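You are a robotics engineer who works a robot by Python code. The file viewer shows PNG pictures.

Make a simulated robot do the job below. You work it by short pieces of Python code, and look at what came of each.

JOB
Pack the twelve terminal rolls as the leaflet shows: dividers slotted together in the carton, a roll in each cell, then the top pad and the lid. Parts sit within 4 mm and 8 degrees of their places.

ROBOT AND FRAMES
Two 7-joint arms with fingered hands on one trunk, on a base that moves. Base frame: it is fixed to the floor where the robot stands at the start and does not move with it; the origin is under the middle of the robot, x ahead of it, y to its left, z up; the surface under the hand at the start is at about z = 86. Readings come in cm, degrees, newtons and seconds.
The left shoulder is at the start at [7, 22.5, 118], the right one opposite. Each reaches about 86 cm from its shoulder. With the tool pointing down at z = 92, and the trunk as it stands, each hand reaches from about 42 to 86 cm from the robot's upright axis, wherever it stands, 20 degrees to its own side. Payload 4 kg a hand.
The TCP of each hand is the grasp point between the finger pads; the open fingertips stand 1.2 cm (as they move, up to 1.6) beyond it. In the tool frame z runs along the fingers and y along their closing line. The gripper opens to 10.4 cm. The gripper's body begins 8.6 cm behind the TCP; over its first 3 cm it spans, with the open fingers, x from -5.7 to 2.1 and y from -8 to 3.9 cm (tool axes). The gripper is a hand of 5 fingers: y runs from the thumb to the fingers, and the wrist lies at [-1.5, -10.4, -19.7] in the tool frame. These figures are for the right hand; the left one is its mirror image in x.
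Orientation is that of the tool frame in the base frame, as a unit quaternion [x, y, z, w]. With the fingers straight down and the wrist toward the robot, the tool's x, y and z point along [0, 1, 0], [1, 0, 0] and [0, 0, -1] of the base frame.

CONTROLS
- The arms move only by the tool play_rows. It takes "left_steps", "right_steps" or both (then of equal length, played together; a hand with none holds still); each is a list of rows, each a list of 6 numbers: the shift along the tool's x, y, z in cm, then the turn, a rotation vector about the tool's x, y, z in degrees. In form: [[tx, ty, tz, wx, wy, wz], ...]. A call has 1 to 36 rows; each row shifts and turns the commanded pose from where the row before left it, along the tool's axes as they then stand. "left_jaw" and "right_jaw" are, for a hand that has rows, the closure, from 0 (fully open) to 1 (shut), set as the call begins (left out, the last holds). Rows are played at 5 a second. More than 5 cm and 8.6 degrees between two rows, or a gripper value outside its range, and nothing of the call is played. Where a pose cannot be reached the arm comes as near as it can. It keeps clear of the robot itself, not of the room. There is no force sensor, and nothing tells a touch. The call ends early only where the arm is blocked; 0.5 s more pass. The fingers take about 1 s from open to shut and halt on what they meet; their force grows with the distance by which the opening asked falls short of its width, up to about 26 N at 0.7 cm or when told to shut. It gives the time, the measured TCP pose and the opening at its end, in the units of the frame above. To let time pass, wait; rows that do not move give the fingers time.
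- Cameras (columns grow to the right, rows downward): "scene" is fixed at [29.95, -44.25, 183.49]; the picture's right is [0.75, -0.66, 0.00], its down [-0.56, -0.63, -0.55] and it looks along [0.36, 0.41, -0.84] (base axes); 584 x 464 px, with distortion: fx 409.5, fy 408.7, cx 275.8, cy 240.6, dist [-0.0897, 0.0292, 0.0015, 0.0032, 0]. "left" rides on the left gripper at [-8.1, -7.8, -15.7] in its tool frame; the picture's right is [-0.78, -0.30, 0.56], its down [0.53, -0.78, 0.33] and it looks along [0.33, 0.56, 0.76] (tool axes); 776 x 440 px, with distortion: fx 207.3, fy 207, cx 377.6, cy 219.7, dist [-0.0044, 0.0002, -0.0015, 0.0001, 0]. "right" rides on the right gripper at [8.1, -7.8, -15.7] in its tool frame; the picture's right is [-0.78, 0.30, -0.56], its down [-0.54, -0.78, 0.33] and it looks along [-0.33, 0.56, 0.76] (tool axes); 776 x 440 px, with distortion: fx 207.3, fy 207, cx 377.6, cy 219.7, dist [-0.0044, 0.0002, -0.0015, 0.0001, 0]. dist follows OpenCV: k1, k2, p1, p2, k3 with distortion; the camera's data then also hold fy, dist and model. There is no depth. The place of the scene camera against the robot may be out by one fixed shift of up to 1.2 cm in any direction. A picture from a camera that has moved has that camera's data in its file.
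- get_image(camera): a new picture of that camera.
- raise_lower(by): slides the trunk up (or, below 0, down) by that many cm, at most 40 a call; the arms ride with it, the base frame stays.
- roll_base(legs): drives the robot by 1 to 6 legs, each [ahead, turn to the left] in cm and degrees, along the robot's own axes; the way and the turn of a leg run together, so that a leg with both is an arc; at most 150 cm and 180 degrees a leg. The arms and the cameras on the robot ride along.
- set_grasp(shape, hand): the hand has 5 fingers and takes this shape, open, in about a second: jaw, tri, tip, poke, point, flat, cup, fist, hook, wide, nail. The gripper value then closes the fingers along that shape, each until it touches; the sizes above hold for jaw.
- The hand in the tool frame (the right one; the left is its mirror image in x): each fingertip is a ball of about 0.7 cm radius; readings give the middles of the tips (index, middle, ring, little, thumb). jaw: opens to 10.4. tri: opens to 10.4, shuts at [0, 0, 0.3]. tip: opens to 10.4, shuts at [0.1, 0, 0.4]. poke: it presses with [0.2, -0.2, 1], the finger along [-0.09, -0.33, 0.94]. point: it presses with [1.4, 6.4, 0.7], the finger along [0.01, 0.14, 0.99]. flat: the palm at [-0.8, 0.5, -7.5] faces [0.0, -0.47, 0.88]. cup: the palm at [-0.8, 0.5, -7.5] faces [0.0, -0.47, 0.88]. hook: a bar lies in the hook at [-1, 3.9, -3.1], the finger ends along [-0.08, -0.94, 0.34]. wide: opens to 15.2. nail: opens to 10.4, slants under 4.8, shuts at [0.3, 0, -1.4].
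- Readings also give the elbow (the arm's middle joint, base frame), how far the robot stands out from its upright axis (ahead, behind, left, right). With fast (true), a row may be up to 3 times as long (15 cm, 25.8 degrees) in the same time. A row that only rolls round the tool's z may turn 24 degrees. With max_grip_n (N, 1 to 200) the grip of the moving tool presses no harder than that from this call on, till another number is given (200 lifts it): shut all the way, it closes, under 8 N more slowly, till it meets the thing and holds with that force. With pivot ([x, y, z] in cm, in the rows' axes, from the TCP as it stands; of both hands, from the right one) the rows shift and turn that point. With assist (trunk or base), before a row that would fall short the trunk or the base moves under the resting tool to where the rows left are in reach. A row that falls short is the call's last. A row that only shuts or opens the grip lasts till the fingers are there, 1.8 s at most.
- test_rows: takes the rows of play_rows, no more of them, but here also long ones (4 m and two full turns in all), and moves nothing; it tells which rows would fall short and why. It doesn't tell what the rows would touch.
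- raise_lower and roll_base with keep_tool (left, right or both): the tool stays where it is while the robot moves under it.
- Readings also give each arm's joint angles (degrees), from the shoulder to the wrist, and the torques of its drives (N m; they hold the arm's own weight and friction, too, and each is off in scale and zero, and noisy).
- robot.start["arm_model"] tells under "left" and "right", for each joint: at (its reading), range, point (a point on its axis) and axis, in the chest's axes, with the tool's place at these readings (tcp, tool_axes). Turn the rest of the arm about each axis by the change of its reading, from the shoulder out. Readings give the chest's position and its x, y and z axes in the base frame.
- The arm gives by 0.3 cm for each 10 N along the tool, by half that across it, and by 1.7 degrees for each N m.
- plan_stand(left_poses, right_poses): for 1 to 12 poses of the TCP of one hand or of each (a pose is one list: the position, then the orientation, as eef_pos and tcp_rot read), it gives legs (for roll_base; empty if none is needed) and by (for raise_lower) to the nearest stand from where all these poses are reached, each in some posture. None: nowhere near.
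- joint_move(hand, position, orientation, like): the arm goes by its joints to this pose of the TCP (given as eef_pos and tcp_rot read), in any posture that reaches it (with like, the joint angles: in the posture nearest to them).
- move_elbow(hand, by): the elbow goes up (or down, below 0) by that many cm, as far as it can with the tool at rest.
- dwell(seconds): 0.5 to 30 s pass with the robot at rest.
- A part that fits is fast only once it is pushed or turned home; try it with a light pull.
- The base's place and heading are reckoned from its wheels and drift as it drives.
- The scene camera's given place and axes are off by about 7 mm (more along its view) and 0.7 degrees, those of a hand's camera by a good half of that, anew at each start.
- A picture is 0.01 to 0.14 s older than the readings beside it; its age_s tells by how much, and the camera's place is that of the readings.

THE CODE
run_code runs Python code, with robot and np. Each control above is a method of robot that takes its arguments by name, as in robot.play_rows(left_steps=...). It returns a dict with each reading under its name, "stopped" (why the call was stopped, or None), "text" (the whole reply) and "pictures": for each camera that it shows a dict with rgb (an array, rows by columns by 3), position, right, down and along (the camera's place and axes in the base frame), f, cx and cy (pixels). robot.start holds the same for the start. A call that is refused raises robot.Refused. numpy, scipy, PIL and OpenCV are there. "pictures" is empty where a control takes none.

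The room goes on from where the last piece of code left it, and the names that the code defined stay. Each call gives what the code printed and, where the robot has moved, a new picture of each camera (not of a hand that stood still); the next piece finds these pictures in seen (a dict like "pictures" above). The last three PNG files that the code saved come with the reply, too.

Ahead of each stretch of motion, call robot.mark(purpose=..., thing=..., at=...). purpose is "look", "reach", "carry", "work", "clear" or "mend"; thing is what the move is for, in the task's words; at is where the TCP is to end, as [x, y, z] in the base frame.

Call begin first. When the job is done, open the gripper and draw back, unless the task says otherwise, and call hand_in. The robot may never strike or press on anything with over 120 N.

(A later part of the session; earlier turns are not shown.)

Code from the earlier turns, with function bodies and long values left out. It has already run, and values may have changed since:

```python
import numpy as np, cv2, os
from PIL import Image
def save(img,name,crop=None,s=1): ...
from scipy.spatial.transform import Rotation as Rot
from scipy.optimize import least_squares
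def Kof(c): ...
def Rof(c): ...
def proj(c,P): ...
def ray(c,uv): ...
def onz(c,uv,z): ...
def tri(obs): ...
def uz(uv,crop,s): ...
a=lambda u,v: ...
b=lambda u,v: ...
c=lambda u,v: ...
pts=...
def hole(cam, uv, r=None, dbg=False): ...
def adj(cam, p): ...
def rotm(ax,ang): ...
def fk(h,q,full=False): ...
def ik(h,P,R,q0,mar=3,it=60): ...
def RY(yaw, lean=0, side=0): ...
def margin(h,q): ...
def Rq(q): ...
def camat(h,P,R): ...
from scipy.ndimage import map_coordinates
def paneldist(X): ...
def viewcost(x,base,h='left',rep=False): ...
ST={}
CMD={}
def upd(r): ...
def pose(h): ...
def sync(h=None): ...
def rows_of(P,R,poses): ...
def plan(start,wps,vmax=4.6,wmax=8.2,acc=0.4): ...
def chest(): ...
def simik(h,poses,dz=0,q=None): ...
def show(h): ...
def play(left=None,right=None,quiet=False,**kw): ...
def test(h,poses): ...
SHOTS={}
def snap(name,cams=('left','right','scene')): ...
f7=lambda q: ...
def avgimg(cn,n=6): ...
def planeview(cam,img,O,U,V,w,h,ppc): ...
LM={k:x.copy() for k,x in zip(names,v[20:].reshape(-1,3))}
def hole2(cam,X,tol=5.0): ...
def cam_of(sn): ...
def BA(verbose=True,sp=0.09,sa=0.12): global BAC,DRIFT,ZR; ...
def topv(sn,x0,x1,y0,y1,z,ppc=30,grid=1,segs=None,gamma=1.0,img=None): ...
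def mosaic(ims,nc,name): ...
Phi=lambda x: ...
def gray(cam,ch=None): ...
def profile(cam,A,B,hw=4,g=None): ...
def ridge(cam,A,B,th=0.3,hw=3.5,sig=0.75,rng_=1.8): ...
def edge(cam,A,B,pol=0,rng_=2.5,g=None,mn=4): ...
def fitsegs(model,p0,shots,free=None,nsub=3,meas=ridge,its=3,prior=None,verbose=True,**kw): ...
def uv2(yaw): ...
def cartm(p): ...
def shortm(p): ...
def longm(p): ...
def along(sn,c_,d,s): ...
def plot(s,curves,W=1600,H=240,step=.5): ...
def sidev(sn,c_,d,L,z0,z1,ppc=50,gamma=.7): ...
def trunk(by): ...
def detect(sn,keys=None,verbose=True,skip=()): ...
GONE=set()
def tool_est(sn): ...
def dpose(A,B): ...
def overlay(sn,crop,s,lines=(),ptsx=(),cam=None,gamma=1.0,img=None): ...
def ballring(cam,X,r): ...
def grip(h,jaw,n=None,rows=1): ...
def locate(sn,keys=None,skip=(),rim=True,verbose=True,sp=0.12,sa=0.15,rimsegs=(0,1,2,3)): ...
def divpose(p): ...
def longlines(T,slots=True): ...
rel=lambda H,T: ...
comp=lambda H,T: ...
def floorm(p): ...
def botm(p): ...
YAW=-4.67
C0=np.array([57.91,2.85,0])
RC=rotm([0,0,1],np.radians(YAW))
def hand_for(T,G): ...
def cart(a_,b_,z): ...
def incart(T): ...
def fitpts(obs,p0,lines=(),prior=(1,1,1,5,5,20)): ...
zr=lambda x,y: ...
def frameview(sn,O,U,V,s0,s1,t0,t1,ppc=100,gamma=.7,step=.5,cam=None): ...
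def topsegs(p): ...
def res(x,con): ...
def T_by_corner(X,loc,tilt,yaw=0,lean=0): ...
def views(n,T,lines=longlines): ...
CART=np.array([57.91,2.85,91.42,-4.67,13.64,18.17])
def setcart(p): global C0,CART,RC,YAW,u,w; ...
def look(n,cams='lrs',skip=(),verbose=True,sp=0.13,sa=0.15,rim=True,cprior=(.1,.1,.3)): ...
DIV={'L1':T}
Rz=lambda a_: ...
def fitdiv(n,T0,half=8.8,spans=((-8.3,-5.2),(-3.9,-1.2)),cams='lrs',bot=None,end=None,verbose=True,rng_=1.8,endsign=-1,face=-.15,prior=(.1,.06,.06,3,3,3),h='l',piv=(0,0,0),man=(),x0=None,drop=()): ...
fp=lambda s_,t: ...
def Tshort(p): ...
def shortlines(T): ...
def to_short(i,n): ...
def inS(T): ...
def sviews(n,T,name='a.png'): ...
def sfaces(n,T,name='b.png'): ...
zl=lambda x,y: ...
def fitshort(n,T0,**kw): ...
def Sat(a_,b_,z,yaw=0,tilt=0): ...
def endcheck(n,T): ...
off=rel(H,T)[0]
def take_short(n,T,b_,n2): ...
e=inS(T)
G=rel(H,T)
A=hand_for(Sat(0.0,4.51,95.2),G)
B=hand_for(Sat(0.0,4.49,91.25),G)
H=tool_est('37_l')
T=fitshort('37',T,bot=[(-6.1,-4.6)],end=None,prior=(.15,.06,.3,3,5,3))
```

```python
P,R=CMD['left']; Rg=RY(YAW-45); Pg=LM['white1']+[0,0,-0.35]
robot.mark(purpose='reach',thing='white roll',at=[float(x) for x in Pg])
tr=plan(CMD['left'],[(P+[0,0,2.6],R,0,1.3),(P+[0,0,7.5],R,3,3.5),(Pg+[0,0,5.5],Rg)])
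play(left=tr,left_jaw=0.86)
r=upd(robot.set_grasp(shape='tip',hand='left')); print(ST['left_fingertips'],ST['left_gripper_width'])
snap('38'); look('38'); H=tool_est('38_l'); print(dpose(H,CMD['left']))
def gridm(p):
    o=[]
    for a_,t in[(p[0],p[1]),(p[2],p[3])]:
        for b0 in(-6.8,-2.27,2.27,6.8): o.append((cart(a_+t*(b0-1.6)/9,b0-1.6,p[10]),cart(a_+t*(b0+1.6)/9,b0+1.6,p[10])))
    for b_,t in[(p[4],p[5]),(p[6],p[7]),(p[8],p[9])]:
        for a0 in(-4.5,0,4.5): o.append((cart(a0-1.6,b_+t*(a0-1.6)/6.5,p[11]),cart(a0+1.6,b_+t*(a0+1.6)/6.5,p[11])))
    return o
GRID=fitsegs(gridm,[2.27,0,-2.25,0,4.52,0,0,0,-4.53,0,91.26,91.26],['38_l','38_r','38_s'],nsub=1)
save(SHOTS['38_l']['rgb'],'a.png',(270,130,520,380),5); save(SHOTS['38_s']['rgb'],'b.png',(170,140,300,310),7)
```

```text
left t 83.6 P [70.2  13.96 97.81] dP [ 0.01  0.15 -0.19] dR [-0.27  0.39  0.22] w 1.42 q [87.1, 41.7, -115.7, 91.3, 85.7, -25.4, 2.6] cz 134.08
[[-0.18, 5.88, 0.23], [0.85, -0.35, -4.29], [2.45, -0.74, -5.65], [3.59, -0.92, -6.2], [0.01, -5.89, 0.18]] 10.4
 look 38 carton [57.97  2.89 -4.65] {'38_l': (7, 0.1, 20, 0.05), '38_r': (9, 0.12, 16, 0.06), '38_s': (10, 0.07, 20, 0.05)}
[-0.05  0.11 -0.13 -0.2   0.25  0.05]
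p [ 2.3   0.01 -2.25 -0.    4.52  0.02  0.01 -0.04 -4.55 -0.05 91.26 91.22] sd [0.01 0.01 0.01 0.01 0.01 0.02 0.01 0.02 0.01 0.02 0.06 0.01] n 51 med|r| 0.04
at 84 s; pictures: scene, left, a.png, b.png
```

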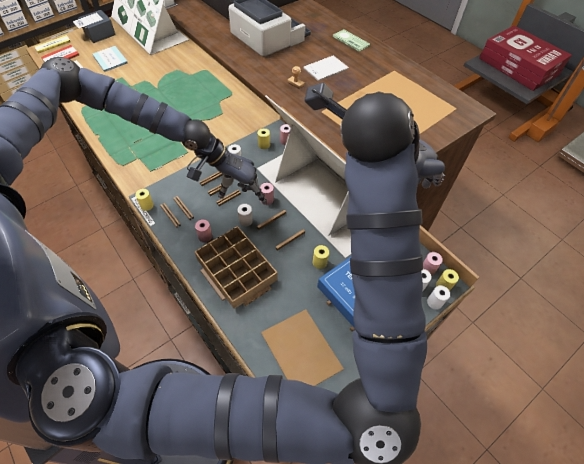

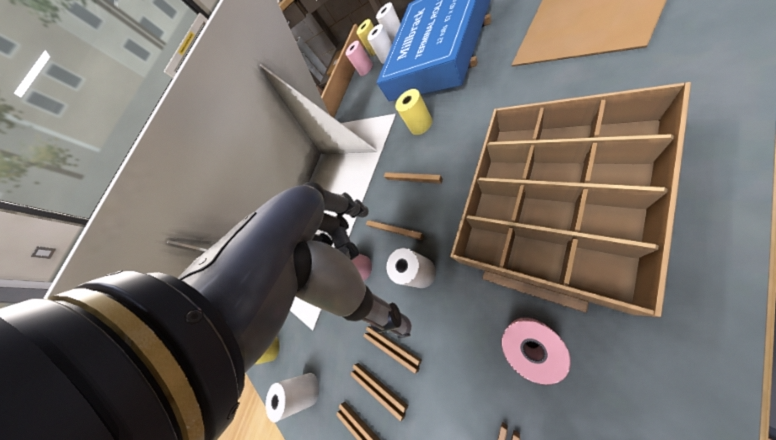

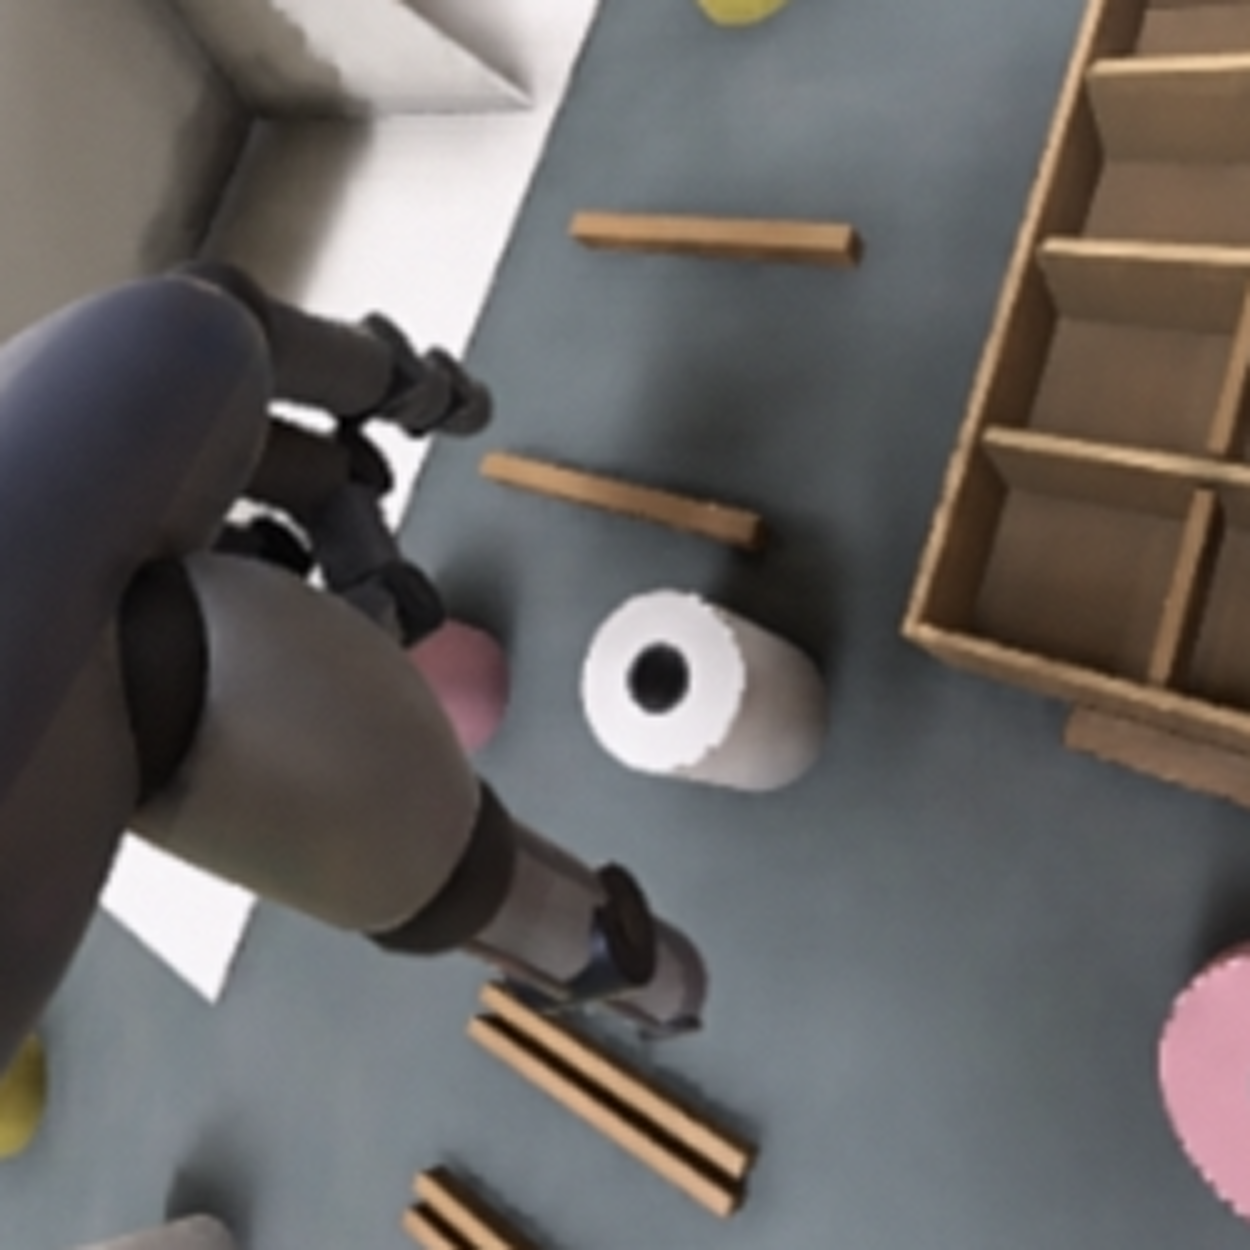

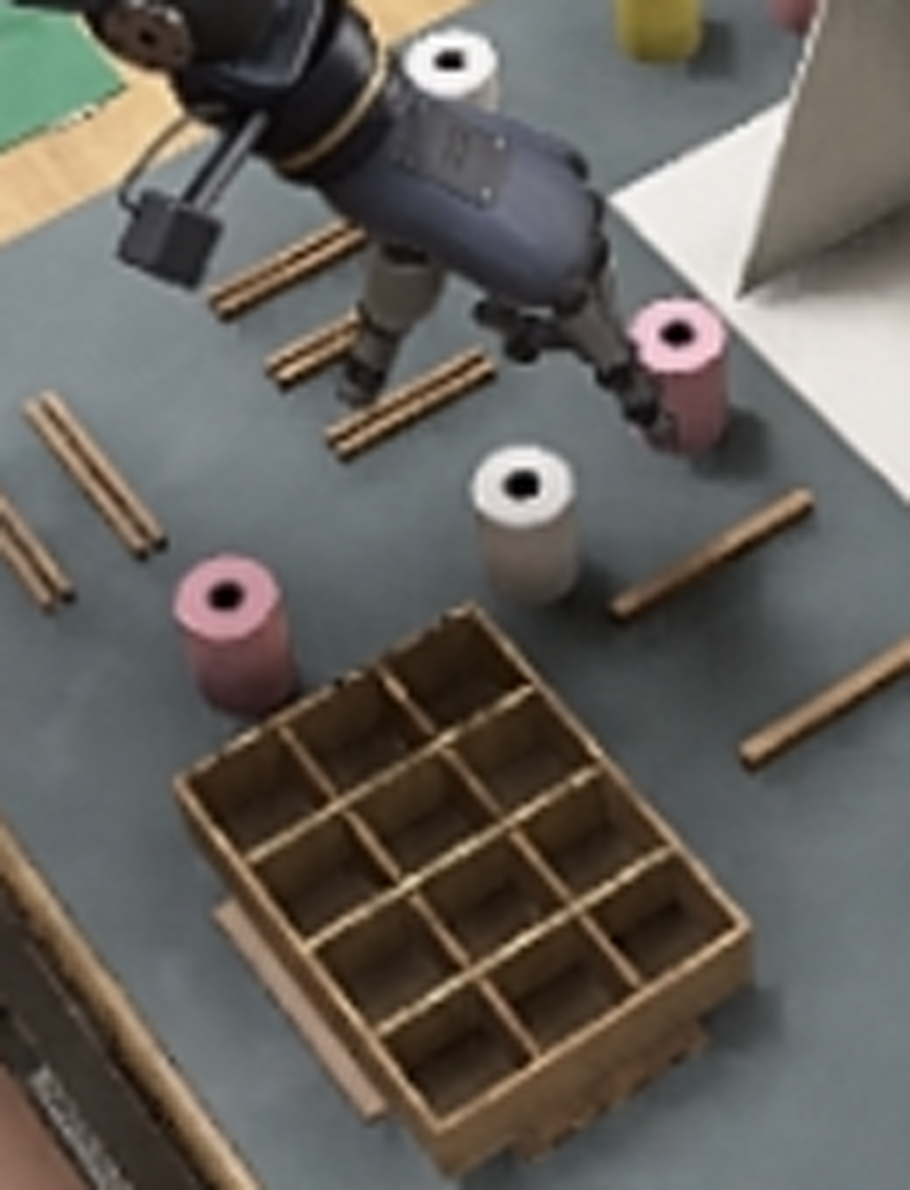

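```python
from scipy.ndimage import gaussian_filter1d as gf
RR,RH,RCORE=2.0,5.7,0.68
def rollcurves(cam,c_,ax,rr=None,rh=None,n=28):
    """sample points of the visible outline: (kind, 3D point, 3D tangent)"""
    rr=rr or RR; rh=rh or RH
    v_=cam['position']-c_; e1=v_-ax*(v_@ax); D=np.linalg.norm(e1); e1/=D; e2=np.cross(ax,e1); o=[]
    cs=lambda t:np.cos(t)*e1+np.sin(t)*e2; tg=lambda t:-np.sin(t)*e1+np.cos(t)*e2
    for t in np.linspace(0,2*np.pi,n,endpoint=False): o.append(('top',c_+rr*cs(t),tg(t)))
    for t in np.linspace(0,2*np.pi,12,endpoint=False): o.append(('core',c_+RCORE*cs(t),tg(t)))
    t0=np.arccos(min(rr/D,.999))
    for sg in(1,-1):
        for z in np.linspace(.12,.95,9): o.append(('side',c_+rr*cs(sg*t0)-ax*rh*z,ax))
    for t in np.linspace(-.92,.92,11)*t0: o.append(('bot',c_+rr*cs(t)-ax*rh,tg(t)))
    return o
def cedge(cam,X,T_,rng_):
    a_,b_=proj(cam,[X,X+T_*.1]); t=b_-a_; t/=np.linalg.norm(t); nn=np.array([-t[1],t[0]])
    s=np.arange(-rng_-1,rng_+1.01,.25); q=a_+s[None,:,None]*nn+np.array([-.8,0,.8])[:,None,None]*t
    H_,W_=cam['rgb'].shape[:2]
    if q[...,0].min()<0 or q[...,0].max()>W_-1 or q[...,1].min()<0 or q[...,1].max()>H_-1: return None
    I=np.stack([map_coordinates(cam['rgb'][...,k],[q[...,1],q[...,0]],order=1,output=float).mean(0) for k in range(3)],1)
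    e=np.linalg.norm(gf(I,2,axis=0,order=1,mode='nearest')*4,axis=1); j=e[4:-4].argmax()+4
    if e[j]<12 or e[j]<e[j-1] or e[j]<e[j+1]: return None
    return a_+nn*(s[j]+.125*(e[j-1]-e[j+1])/(e[j-1]-2*e[j]+e[j+1])),nn
def segdist(P1,P2,A,B):
    s=np.linspace(0,1,12)[:,None]; Q=A+(B-A)*s; d=P2-P1; t=np.clip((Q-P1)@d/(d@d),0,1)
    return np.linalg.norm(P1+t[:,None]*d-Q,axis=1).min()
def fitroll(sns,c0,ax0,prior=(.3,.3,.05,3,3),occ=(),kinds=('top','core','side','bot'),rngs=(3,1.5,1.2),dims=False,verbose=True,zmin=-1):
    c0=np.array(c0,float); ax0=np.array(ax0,float); cams={s:cam_of(s) for s in sns}
    def st(x): return c0+x[:3],Rot.from_rotvec(np.radians([x[3],x[4],0])).apply(ax0),(RR+x[5] if dims else RR),(RH+x[6] if dims else RH)
    x=np.zeros(7 if dims else 5); pr=np.r_[prior,[.3,.3] if dims else []]
    for rg_ in rngs:
        ms=[]
        for s,cam in cams.items():
            for i,(k,X,T_) in enumerate(rollcurves(cam,*st(x))):
                if k not in kinds or X[2]<zmin or (s[-1]=='s' and k=='core'): continue
                if any(segdist(cam['position'],X,A,B)<r_ for A,B,r_ in occ): continue
                m=cedge(cam,X,T_,rg_ if s[-1]!='s' else min(rg_,1.5))
                if m is not None: ms.append((s,i,k,m[0],m[1]))
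        def res(x):
            uv={s:proj(cam,[q[1] for q in rollcurves(cam,*st(x))]) for s,cam in cams.items()}
            return np.r_[x/pr,[(uv[s][i]-m)@nn/(.5 if k=='core' else .3) for s,i,k,m,nn in ms]]
        sol=least_squares(res,x,loss='cauchy',f_scale=1.5); x=sol.x
    r=res(x)[len(x):]; c_,ax,rr,rh=st(x)
    if verbose:
        d={}
        for (s,i,k,_,_),e in zip(ms,r): d.setdefault(s[-1]+k,[]).append(abs(e)*.3)
        print('  roll dx',x,'sd',np.sqrt(np.diag(np.linalg.pinv(sol.jac.T@sol.jac))),{k:(len(v_),float(np.round(np.median(v_),2))) for k,v_ in d.items()})
    return c_,ax
def rolllines(cam,c_,ax):
    cv=rollcurves(cam,c_,ax,n=40); g=lambda k:[q[1] for q in cv if q[0]==k]; s=g('side')
    return [g('top')+g('top')[:1],g('core')+g('core')[:1],[s[0],s[8]],[s[9],s[17]],g('bot')]
def rollview(sn,c_,ax,half=60,s=6,lines=True):
    cam=cam_of(sn); q=proj(cam,c_-ax*2.5)[0].astype(int); H_,W_=cam['rgb'].shape[:2]
    x0=int(np.clip(q[0]-half,0,W_-2*half)); y0=int(np.clip(q[1]-half,0,H_-2*half))
    return overlay(sn,(x0,y0,x0+2*half,y0+2*half),s,rolllines(cam,c_,ax) if lines else (),gamma=.85)
Z=np.array([0,0,1.])
for k,sns in [('white1',['38_l','38_r','38_s']),('white1',['37_l']),('pink1',['38_l','38_s']),('pink1',['14_l','6_l']),('whiteL',['38_l','26_l'])]:
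    print(k,sns); c_,ax=fitroll(sns,LM[k],Z,prior=(.3,.3,.3,3,3),dims=True)
mosaic([rollview('38_l',LM['white1'],Z,40,9),rollview('6_l',LM['pink1'],Z,60,6)],2,'a.png')
```

```text
white1 ['38_l', '38_r', '38_s']
  roll dx [-0.    0.   -0.03 -0.17  0.16 -0.01 -0.21] sd [0.01 0.01 0.02 0.18 0.28 0.01 0.06] {'ltop': (28, 0.13), 'lcore': (12, 0.39), 'lside': (18, 0.14), 'lbot': (7, 0.05), 'rtop': (28, 0.12), 'rcore': (12, 0.07), 'rside': (6, 0.61), 'rbot': (8, 0.18), 'stop': (28, 0.06), 'sside': (7, 0.36), 'sbot': (6, 0.12)}
white1 ['37_l']
  roll dx [-0.24  0.03  0.13 -0.03 -0.55 -0.02 -0.15] sd [0.3  0.04 0.21 0.13 0.25 0.03 0.09] {'ltop': (27, 0.08), 'lcore': (11, 0.36), 'lside': (14, 0.09), 'lbot': (9, 0.06)}
pink1 ['38_l', '38_s']
  roll dx [ 0.01  0.   -0.04  0.13  0.19 -0.02  0.38] sd [0.01 0.01 0.05 0.17 0.25 0.01 0.14] {'ltop': (28, 0.16), 'lcore': (2, 0.71), 'lside': (18, 0.18), 'lbot': (6, 0.12), 'stop': (28, 0.15), 'sside': (13, 0.33), 'sbot': (9, 0.47)}
pink1 ['14_l', '6_l']
  roll dx [-0.    0.01 -0.05 -0.05  0.06 -0.01 -0.18] sd [0.02 0.01 0.02 0.13 0.14 0.   0.04] {'ltop': (56, 0.11), 'lcore': (10, 0.56), 'lside': (35, 0.16), 'lbot': (18, 0.2)}
whiteL ['38_l', '26_l']
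  roll dx [-0.01  0.01 -0.05 -0.05 -0.38  0.   -0.11] sd [0.01 0.01 0.01 0.12 0.19 0.   0.03] {'ltop': (55, 0.12), 'lcore': (23, 0.29), 'lside': (32, 0.11), 'lbot': (18, 0.14)}
at 84 s; pictures: a.png
```

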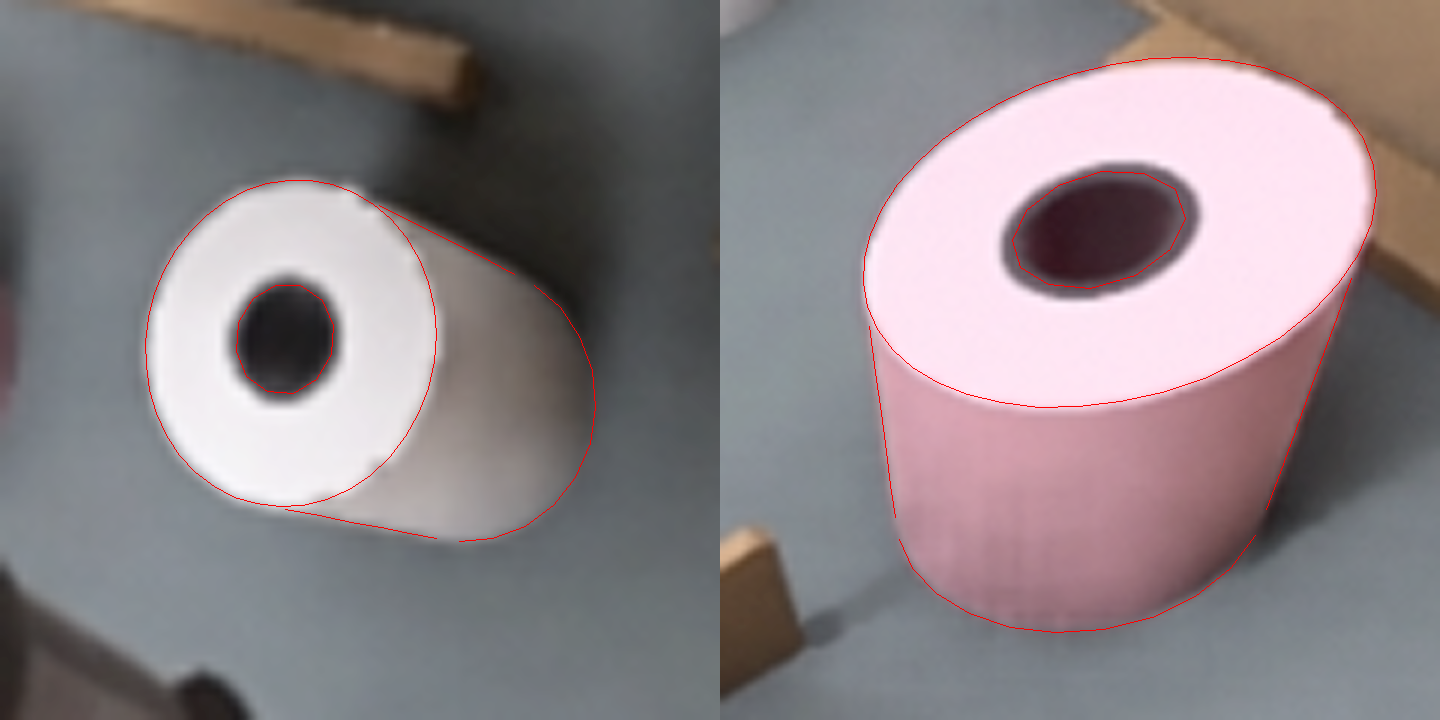

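```python
RR,RH,RCORE=1.99,5.55,0.76; ZT=92.81
def rolltop(k): return np.array([LM[k][0],LM[k][1],ZT])
CMD['left']=H
Pg=rolltop('white1')+[0,0,-0.38]+Rg@[0.06,0,0]
play(left=plan(CMD['left'],[(Pg+[0,0,2],Rg,1,2.2),(Pg,Rg,0,1.2)]),left_jaw=0.46); print(ST['left_fingertips'])
GONE.add('white1')
snap('39',('left',)); look('39',cams='l',cprior=(.005,.005,.01)); H=tool_est('39_l'); print(dpose(H,CMD['left']),(rolltop('white1')-H[0])@H[1])
grip('left',1.0,8)
snap('40'); look('40'); H=tool_est('40_l')
def handocc(h,H):
    sx=1 if h=='left' else -1; tp=np.array(ST[h+'_fingertips']); f=lambda v_:H[0]+H[1]@np.array(v_,float)
    return [(f(tp[0]),f(tp[0]+[-.6*sx,.8,-3]),1.05),(f(tp[4]),f(tp[4]+[0,-.9,-4]),1.15),(f([0,-3.7,-5]),f([0,-3.2,-8]),2.0),(f(tp[1]),f(tp[1]+[0,2.5,1]),1.0)]
c_,ax=fitroll(['40_l'],rolltop('white1'),Z,occ=handocc('left',H)); print((c_-H[0])@H[1],ax)
mosaic([rollview('39_l',rolltop('white1'),Z),rollview('40_l',c_,ax),rollview('40_s',c_,ax,30,12),rollview('40_l',c_,ax,lines=False)],2,'a.png')
```

```text
left t 85.8 P [70.36 13.99 92.17] dP [ 0.12  0.14 -0.26] dR [ 0.15 -0.07  0.12] w 5.82 q [80.1, 38.3, -116.5, 84.6, 83.4, -20.1, 1.2] cz 134.6
[[-0.01, 3.52, 0.38], [0.91, -0.39, -4.78], [2.45, -0.74, -5.65], [3.55, -0.84, -6.23], [-0.03, -3.6, 0.31]]
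 look 39 carton [57.97  2.89 -4.65] {'39_l': (2, 0.04, 20, 0.03)}
[ 0.08  0.14 -0.03  0.14 -0.01  0.08] [-0.21  0.05 -0.42]
left t 87.5 P [70.35 13.99 92.21] dP [ 0.11  0.14 -0.22] dR [ 0.15 -0.07  0.12] w 3.45 q [80.2, 38.3, -116.5, 84.7, 83.3, -20.1, 1.3] cz 134.6
  tips [-0.02, 2.28, 0.38] [0.91, -0.39, -5.36] [0.0, -2.58, 0.32]
 look 40 carton [57.96  2.88 -4.64] {'40_l': (2, 0.05, 20, 0.04), '40_r': (8, 0.1, 16, 0.07), '40_s': (9, 0.05, 20, 0.05)}
  roll dx [-0.07  0.13 -0.06 -0.16  0.86] sd [0.05 0.02 0.07 0.23 0.36] {'ltop': (11, 0.26), 'lcore': (12, 0.12), 'lside': (10, 0.11), 'lbot': (7, 0.1)}
[-0.16 -0.08 -0.33] [0.02 0.   1.  ]
at 87 s; pictures: scene, left, a.png
```

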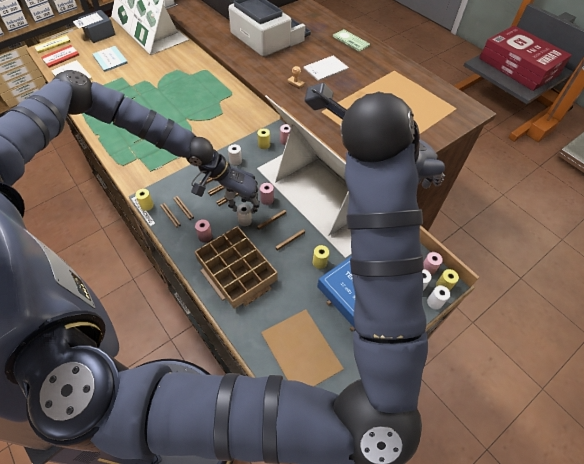

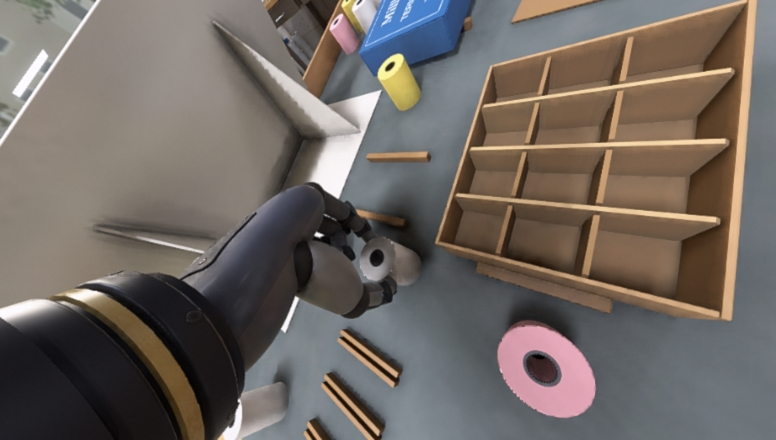

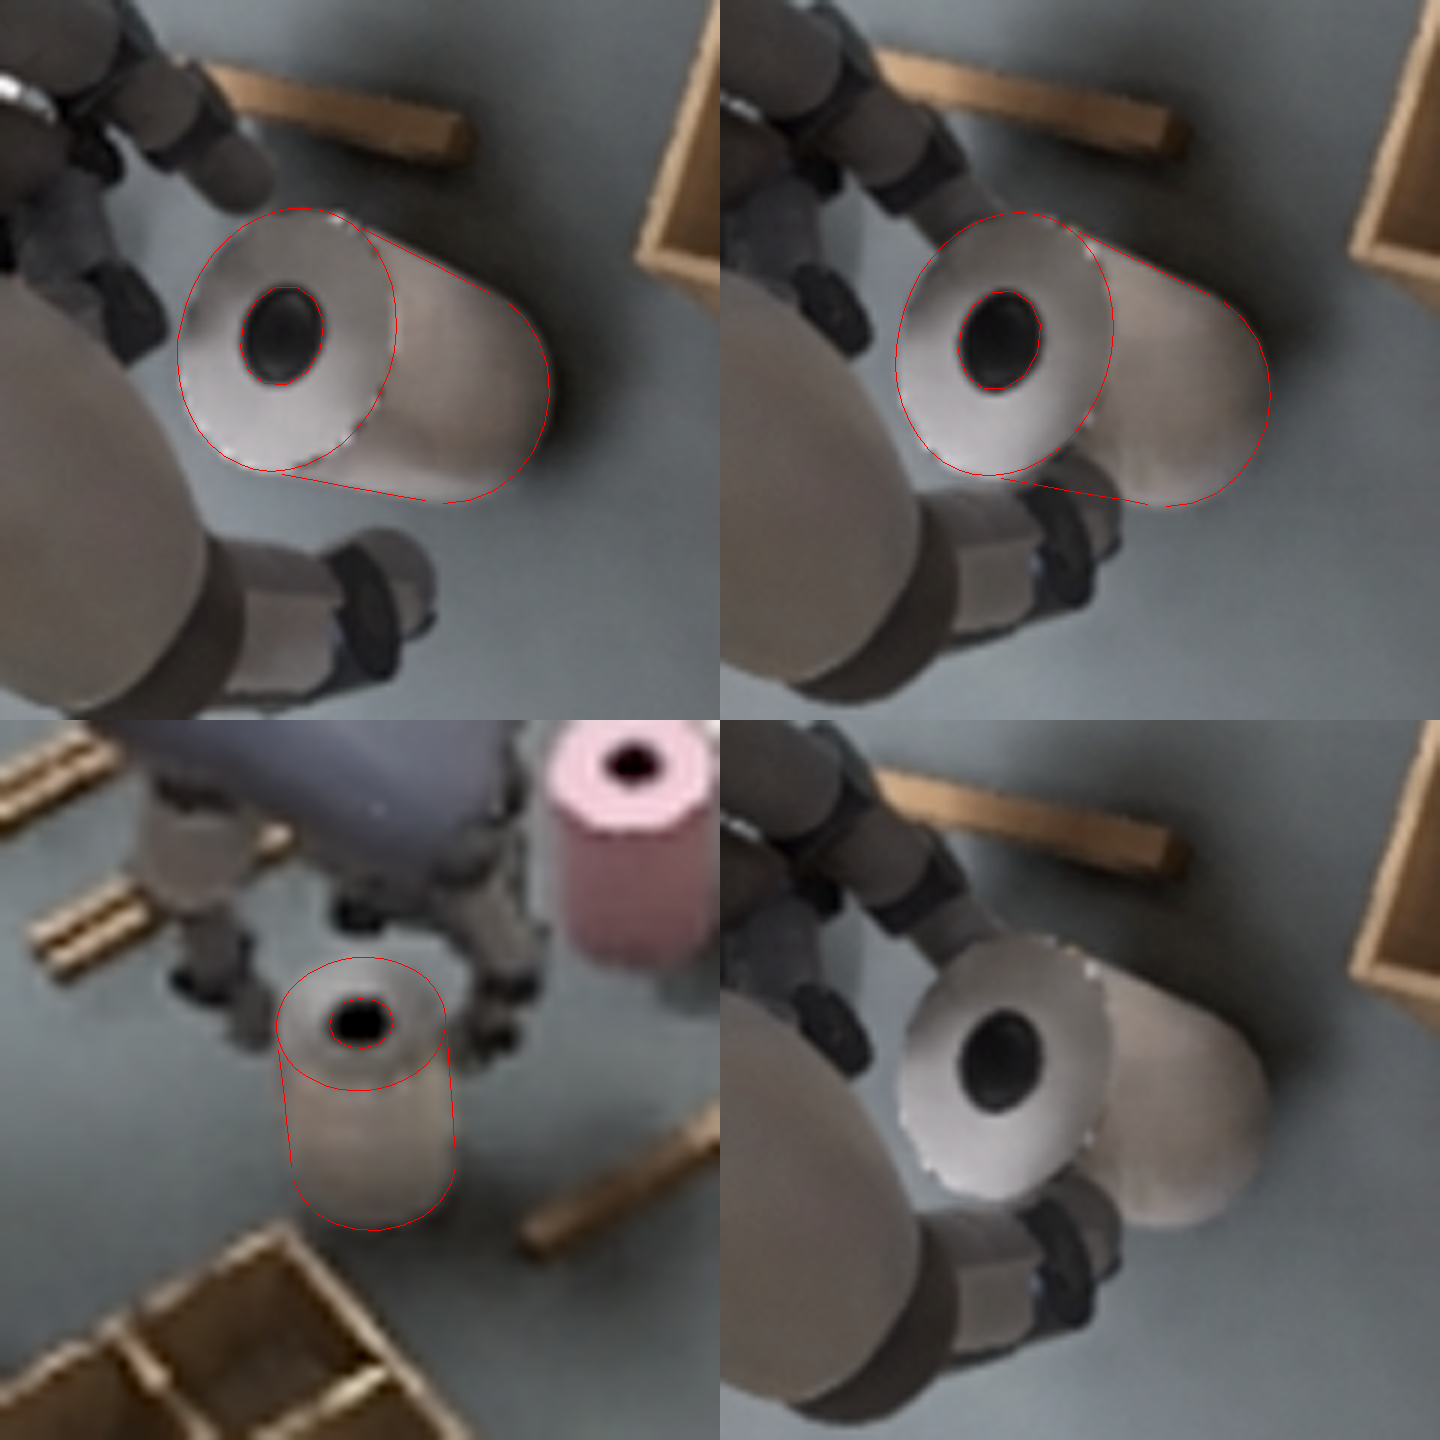

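```python
def cell(i,j):
    """i: 0 far, 1 middle, 2 near; j: 0 left .. 3 right -> centre (a,b) and clear widths"""
    g=GRID; a0=[4.55,0,-4.53][i]; b0=[6.8,2.27,-2.27,-6.8][j]
    A=[CART[4]/2,g[0]+g[1]*b0/9,g[2]+g[3]*b0/9,-CART[4]/2]; B=[CART[5]/2,g[4]+g[5]*a0/6.5,g[6]+g[7]*a0/6.5,g[8]+g[9]*a0/6.5,-CART[5]/2]
    return np.array([(A[i]+A[i+1])/2,(B[j]+B[j+1])/2]),np.array([A[i]-A[i+1]-.3,B[j]-B[j+1]-.3])
def hand_roll(top,R0,g,ga,axis=Z):
    """hand pose near R0 that puts the held roll's top centre (g, axis ga in the tool frame) at top, upright"""
    a_=R0@ga; v_=np.cross(a_,axis); s=np.linalg.norm(v_)
    R=(Rot.from_rotvec(v_/s*np.arctan2(s,a_@axis)).as_matrix() if s>1e-9 else np.eye(3))@R0
    return top-R@g,R
def regrid(n,cams='lrs'):
    global GRID
    GRID=fitsegs(gridm,GRID,[n+'_'+c for c in cams if n+'_'+c in SHOTS],nsub=1,free=list(range(10)),prior=[.04]*12,its=2,verbose=False,rng_=1.3)
def rollrep(c_,ax,ij):
    cc,wd=cell(*ij); b_=(c_-ax*5.7-C0)@RC; t_=(c_-C0)@RC
    print('  top',t_,'bottom-cell',b_[:2]-cc,'bottom z',b_[2].round(2),'tilt',np.degrees(ax@RC)[:2],'cell',cc,wd); return b_[:2]-cc
g=(c_-H[0])@H[1]; ga=ax@H[1]; CMD['left']=H; P,R=H
cc,_=cell(0,1)
A=hand_roll(cart(*cc,97.5),RY(YAW-45),g,ga)
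robot.mark(purpose='carry',thing='white roll',at=[float(x) for x in A[0]-[0,0,4.4]])
tr=plan(CMD['left'],[(P+[0,0,1.0],R,0,1.2),(P+[0,0,7.3],R,2,3.5),(A[0]+[0,0,2.2],A[1],2,3.5),(*A,0,1.2)])
play(left=tr); print(ST['left_fingertips'])
snap('41'); look('41'); regrid('41'); H=tool_est('41_l'); print(dpose(H,CMD['left']))
c_,ax=fitroll(['41_l'],H[0]+H[1]@g,H[1]@ga,occ=handocc('left',H),prior=(.2,.2,.05,3,3)); rollrep(c_,ax,(0,1))
c2,ax2=fitroll(['41_l','41_s'],H[0]+H[1]@g,H[1]@ga,occ=handocc('left',H),prior=(.2,.2,.2,3,3)); rollrep(c2,ax2,(0,1))
mosaic([rollview('41_l',c_,ax),rollview('41_l',c_,ax,lines=False),rollview('41_s',c_,ax,30,12),rollview('41_r',c_,ax,30,12)],2,'a.png')
```

```text
left t 89.5 P [62.85  4.77 97.03] dP [-0.02 -0.03 -0.14] dR [-0.22  0.05  0.13] w 3.38 q [81.5, 36.2, -111.4, 106.0, 47.7, -35.4, 42.6] cz 134.07
[[-0.02, 2.28, 0.38], [0.96, -0.19, -5.87], [2.47, -0.38, -6.58], [3.76, -0.52, -7.13], [0.0, -2.58, 0.32]]
 look 41 carton [57.96  2.88 -4.63] {'41_l': (5, 0.1, 19, 0.05), '41_r': (8, 0.12, 10, 0.1), '41_s': (9, 0.05, 18, 0.05)}
[-0.   -0.08  0.01 -0.12 -0.02  0.12]
  roll dx [-0.04 -0.   -0.01  0.45 -0.6 ] sd [0.03 0.02 0.04 0.26 0.26] {'ltop': (11, 0.43), 'lcore': (12, 0.06), 'lside': (8, 0.27), 'lbot': (11, 0.11)}
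  top [ 4.53  2.16 97.5 ] bottom-cell [ 0.04 -0.05] bottom z 91.8 tilt [-0.59 -0.38] cell [4.55 2.25] [4.23 4.27]
  roll dx [-0.04 -0.   -0.01  0.43 -0.71] sd [0.03 0.02 0.04 0.24 0.26] {'ltop': (11, 0.43), 'lcore': (12, 0.05), 'lside': (8, 0.26), 'lbot': (11, 0.08), 'stop': (16, 0.24), 'sside': (9, 0.16), 'sbot': (11, 0.17)}
  top [ 4.53  2.17 97.5 ] bottom-cell [ 0.05 -0.05] bottom z 91.8 tilt [-0.71 -0.37] cell [4.55 2.25] [4.23 4.27]
at 90 s; pictures: scene, left, a.png
```

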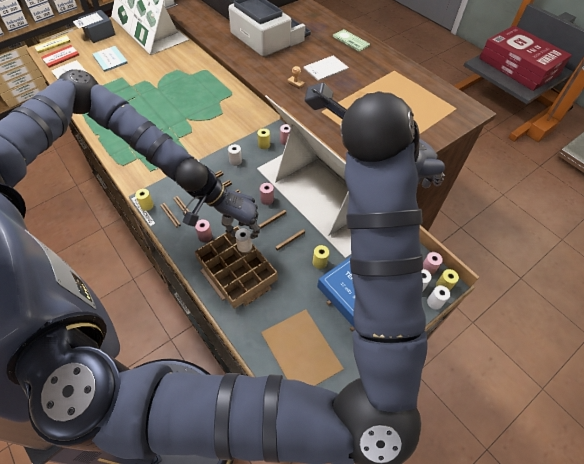

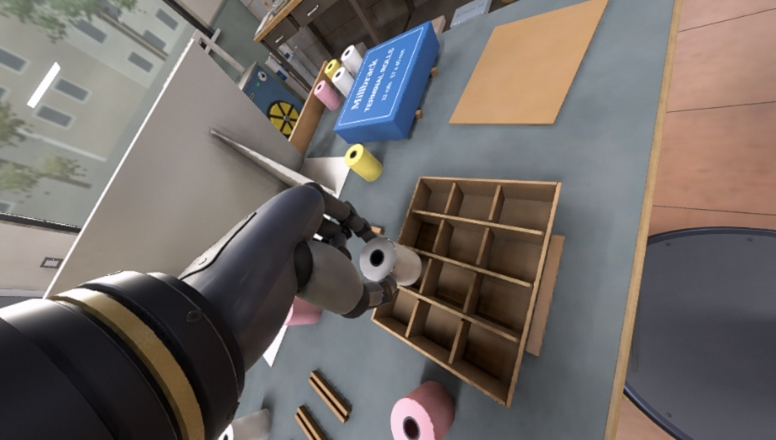

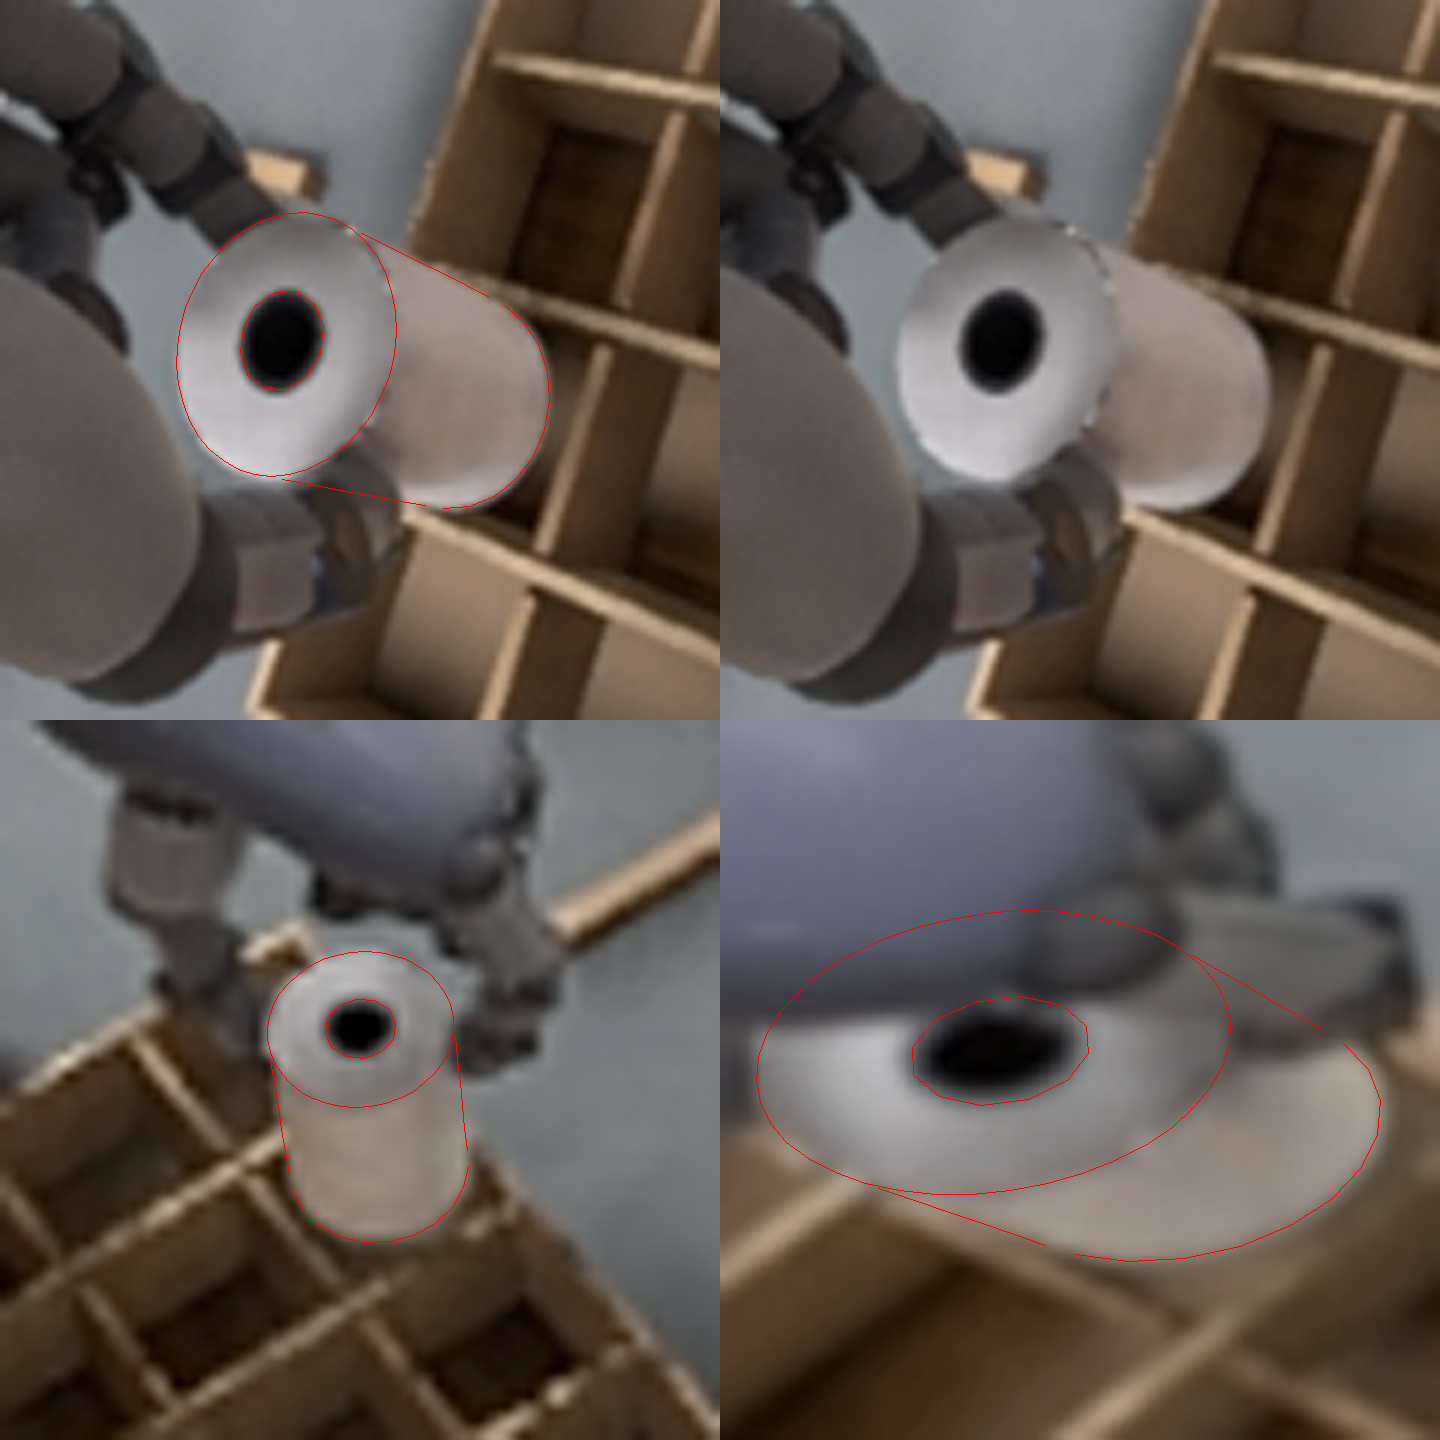

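```python
PLACED={}
def measure_held(h,n,g,ga,ij,cams=None,prior=(.2,.2,.05,3,3),zmin=-1,snapit=True):
    if snapit: snap(n,cams or ('left','right','scene'))
    look(n,verbose=True); regrid(n); sn=n+'_'+h[0]; H=tool_est(sn); print('  hand-cmd',dpose(H,CMD[h]))
    occ=handocc(h,H)+[(X-Z*1.8,X-Z*5,2.15) for X in PLACED.values()]
    c_,ax=fitroll([sn],H[0]+H[1]@g,H[1]@ga,occ=occ,prior=prior,zmin=zmin); e=rollrep(c_,ax,ij)
    return H,c_,ax,(c_-H[0])@H[1],ax@H[1],e
def enter(h,H,g,ga,ij,z1=96.45):
    cc,_=cell(*ij); CMD[h]=H
    A=hand_roll(cart(*cc,97.27),H[1],g,ga); B=hand_roll(cart(*cc,z1),H[1],g,ga)
    play(**{h:plan(CMD[h],[(*A,0.05,0.25),(*B,0,0.3)])})
g=(c_-H[0])@H[1]; ga=ax@H[1]
enter('left',H,g,ga,(0,1))
H,c_,ax,g2,ga2,e=measure_held('left','42',g,ga,(0,1),prior=(.2,.2,.3,3,3),zmin=91.5)
print(g2-g,np.degrees(ga2-ga))
assert c_[2]<96.7 and np.degrees(np.arccos(ax[2]))<3
cc,_=cell(0,1); B=hand_roll(cart(*cc,93.12),H[1],g,ga)
play(left=plan(CMD['left'],[(CMD['left'][0]+[0,0,93.12-c_[2]],CMD['left'][1],0,0.9)]))
H,c_,ax,g2,ga2,e=measure_held('left','43',g,ga,(0,1),prior=(.2,.2,.3,1,1),zmin=91.5)
mosaic([rollview('43_l',c_,ax),rollview('43_s',c_,ax,30,12)],2,'a.png')
```

```text
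left t 90.8 P [62.94  4.87 95.99] dP [ 0.05  0.07 -0.14] dR [0.31 0.22 0.01] w 3.38 q [80.5, 35.6, -111.8, 104.3, 48.5, -34.2, 41.6] cz 134.07
 look 42 carton [57.96  2.88 -4.66] {'42_l': (5, 0.11, 18, 0.04), '42_r': (8, 0.12, 10, 0.06), '42_s': (8, 0.05, 18, 0.05)}
  hand-cmd [ 0.09 -0.04  0.    0.23  0.17  0.  ]
  roll dx [-0.1   0.01  0.14  0.43  0.56] sd [0.1  0.02 0.15 0.54 1.09] {'ltop': (11, 0.12), 'lcore': (12, 0.05), 'lside': (8, 0.1)}
  top [ 4.55  2.22 96.59] bottom-cell [-0.08  0.02] bottom z 90.89 tilt [ 0.78 -0.59] cell [4.55 2.26] [4.24 4.27]
[-0.07 -0.08 -0.14] [0.15 0.69 0.01]
left t 92.0 P [62.87  4.91 92.55] dP [-0.02  0.11 -0.11] dR [0.2  0.18 0.01] w 3.38 q [76.7, 34.2, -112.7, 100.7, 44.0, -31.6, 43.4] cz 134.2
 look 43 carton [57.96  2.88 -4.62] {'43_l': (4, 0.14, 19, 0.05), '43_r': (8, 0.09, 11, 0.05), '43_s': (8, 0.05, 17, 0.05)}
  hand-cmd [-0.01 -0.01  0.05  0.28  0.09  0.01]
  roll dx [-0.    0.    0.07  0.43  0.56] sd [0.09 0.02 0.12 0.9  0.87] {'ltop': (8, 0.2), 'lcore': (12, 0.1), 'lside': (2, 0.07)}
  top [ 4.55  2.23 93.09] bottom-cell [-0.08  0.06] bottom z 87.39 tilt [ 0.7  -0.65] cell [4.55 2.24] [4.24 4.25]
at 92 s; pictures: scene, left, a.png
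```

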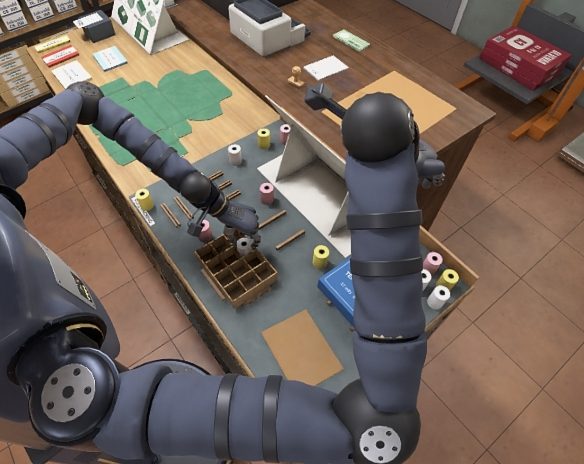

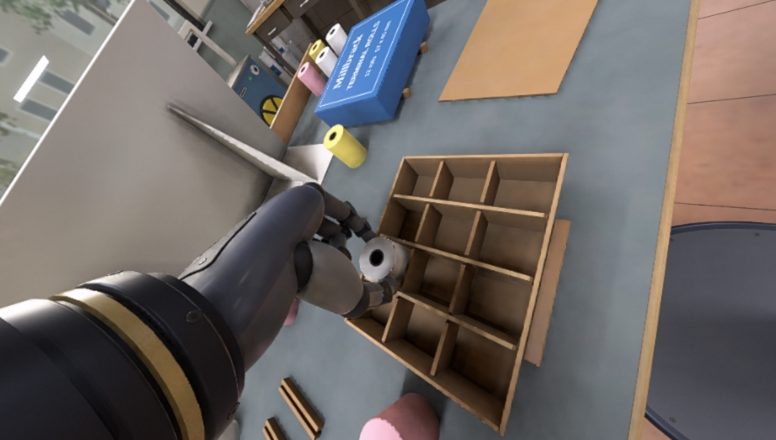

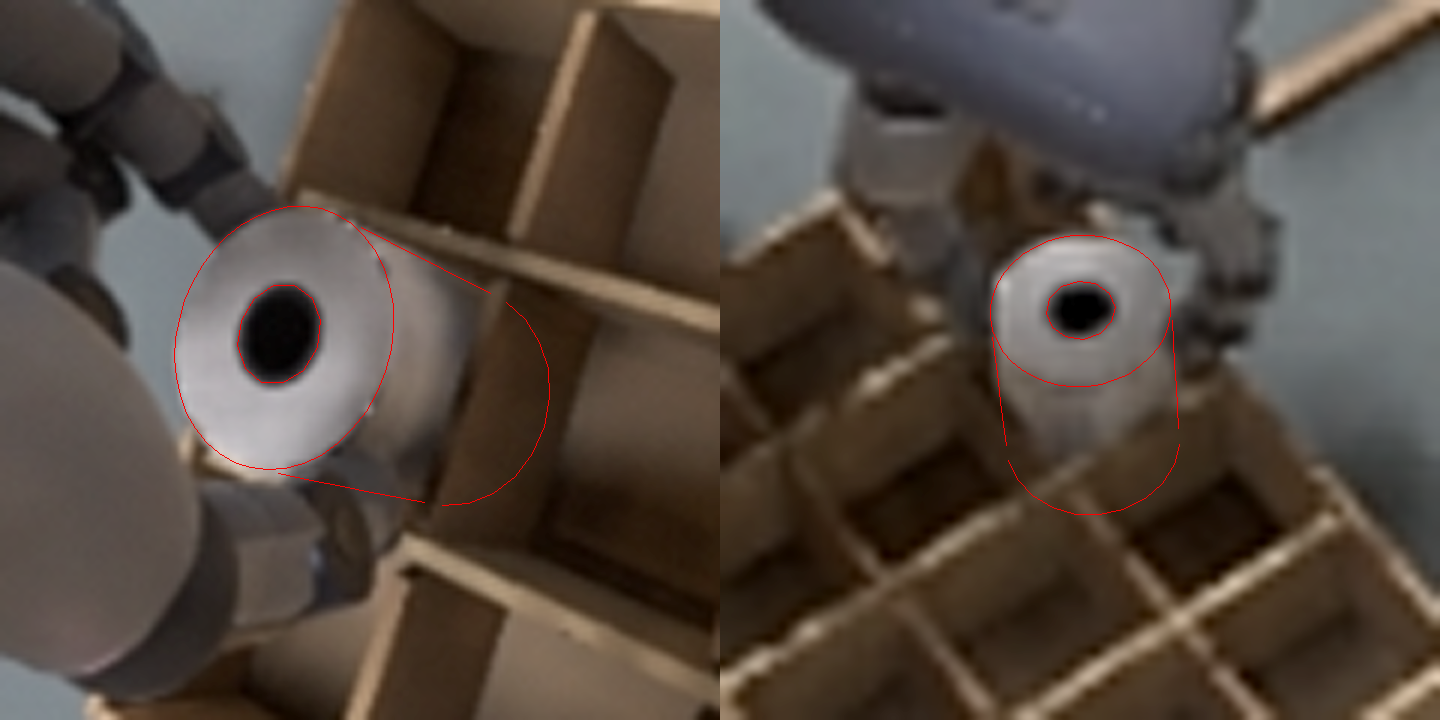

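```python
JOPEN=0.565
robot.mark(purpose='clear',thing='white roll',at=[float(x) for x in CMD['left'][0]+[0,0,5]])
grip('left',JOPEN)
PLACED[(0,1)]=cart(*cell(0,1)[0],93.11)
print('rail',tri([(cam_of('0_s'),a(1473,748)),(cam_of('0_r'),c(1219,535))]), onz(cam_of('0_s'),[a(1450,792)],87.2))
print('rail left',onz(cam_of('0_l'),[b(47,459),b(128,392)],91.7))
cs_,cl_,cr_=cam_of('0_s'),cam_of('0_l'),cam_of('0_r')
for k in ['stand_baseL','stand_baseR','stand_topL','stand_topR','stand_botR','lid_FL','lid_NL','lid_NR','pad_FL','pad_NL','pad_FR']:
    print(k,*tri([({'scene':cs_,'left':cl_,'right':cr_}[cam['name']],uv) for cam,uv in pts[k]]))
print('gussets',tri([(cs_,a(664,369)),(cl_,b(297,477)),(cr_,c(517,188))]),tri([(cs_,a(877,582)),(cl_,b(585,289)),(cr_,c(829,434))]),tri([(cs_,a(977,353)),(cr_,c(941,198))]))
print('stand left edge in 3_l',onz(cam_of('3_l'),[(375,44)],113.5))
```

```text
left t 93.8 P [62.84  4.82 92.49] dP [-0.05  0.02 -0.17] dR [0.35 0.11 0.11] w 4.45 q [76.6, 34.2, -112.7, 100.6, 43.9, -31.6, 43.4] cz 134.19
  tips [0.06, 3.05, 0.39] [0.97, -0.35, -4.85] [-0.03, -3.09, 0.38]
rail (array([101.28, -42.62,  92.5 ]), [array([ 0., -0.]), array([-0.,  0.])]) [[101.34 -43.32  87.2 ]]
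rail left [[108.2   40.57  91.7 ]
 [107.55  28.39  91.7 ]]
stand_baseL [85.97 27.31 87.47] [array([ 0. , -0.1]), array([0.2, 0.2]), array([ 0.1, -0.1])]
stand_baseR [ 82.84 -14.2   87.46] [array([-0.1, -0.2]), array([-0.1,  0.2])]
stand_topL [ 90.23  27.17 113.44] [array([0. , 0.3]), array([-0.4, -0.1])]
stand_topR [ 86.84 -14.56 113.58] [array([-0.2, -0.4]), array([0.2, 0.7])]
stand_botR [101.35 -15.86  87.57] [array([0. , 0.7]), array([-0.5,  0.1]), array([-0.6, -0.9])]
lid_FL [ 84.55 -16.98  92.68] [array([ 0. , -0.2]), array([0.1, 0.1]), array([0. , 0.1])]
lid_NL [ 70.15 -15.76  92.53] [array([0.2, 0.2]), array([ 0.1, -0.2])]
lid_NR [ 68.84 -34.64  92.64] [array([ 0.1, -0.1]), array([-0.1,  0.2])]
pad_FL [ 63.88 -18.13  87.28] [array([-0.2, -0.2]), array([-0.1,  0.2])]
pad_NL [ 51.36 -15.28  87.3 ] [array([0.6, 0.3]), array([ 0.2, -0.3])]
pad_FR [ 59.91 -34.95  87.82] [array([-0.3,  0.2]), array([ 0.2, -0.3])]
gussets (array([86.66, 19.09, 87.34]), [array([-0.1, -0. ]), array([-0., -0.]), array([0.3, 0.1])]) (array([84.75, -6.17, 87.26]), [array([0.4, 0.2]), array([ 0. , -0.3]), array([-0.8, -0.2])]) (array([ 89.81,  -6.6 , 108.18]), [array([0. , 0.1]), array([-0.1, -0.1])])
stand left edge in 3_l [[ 90.15  27.09 113.5 ]]
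at 94 s; pictures: scene, left
```

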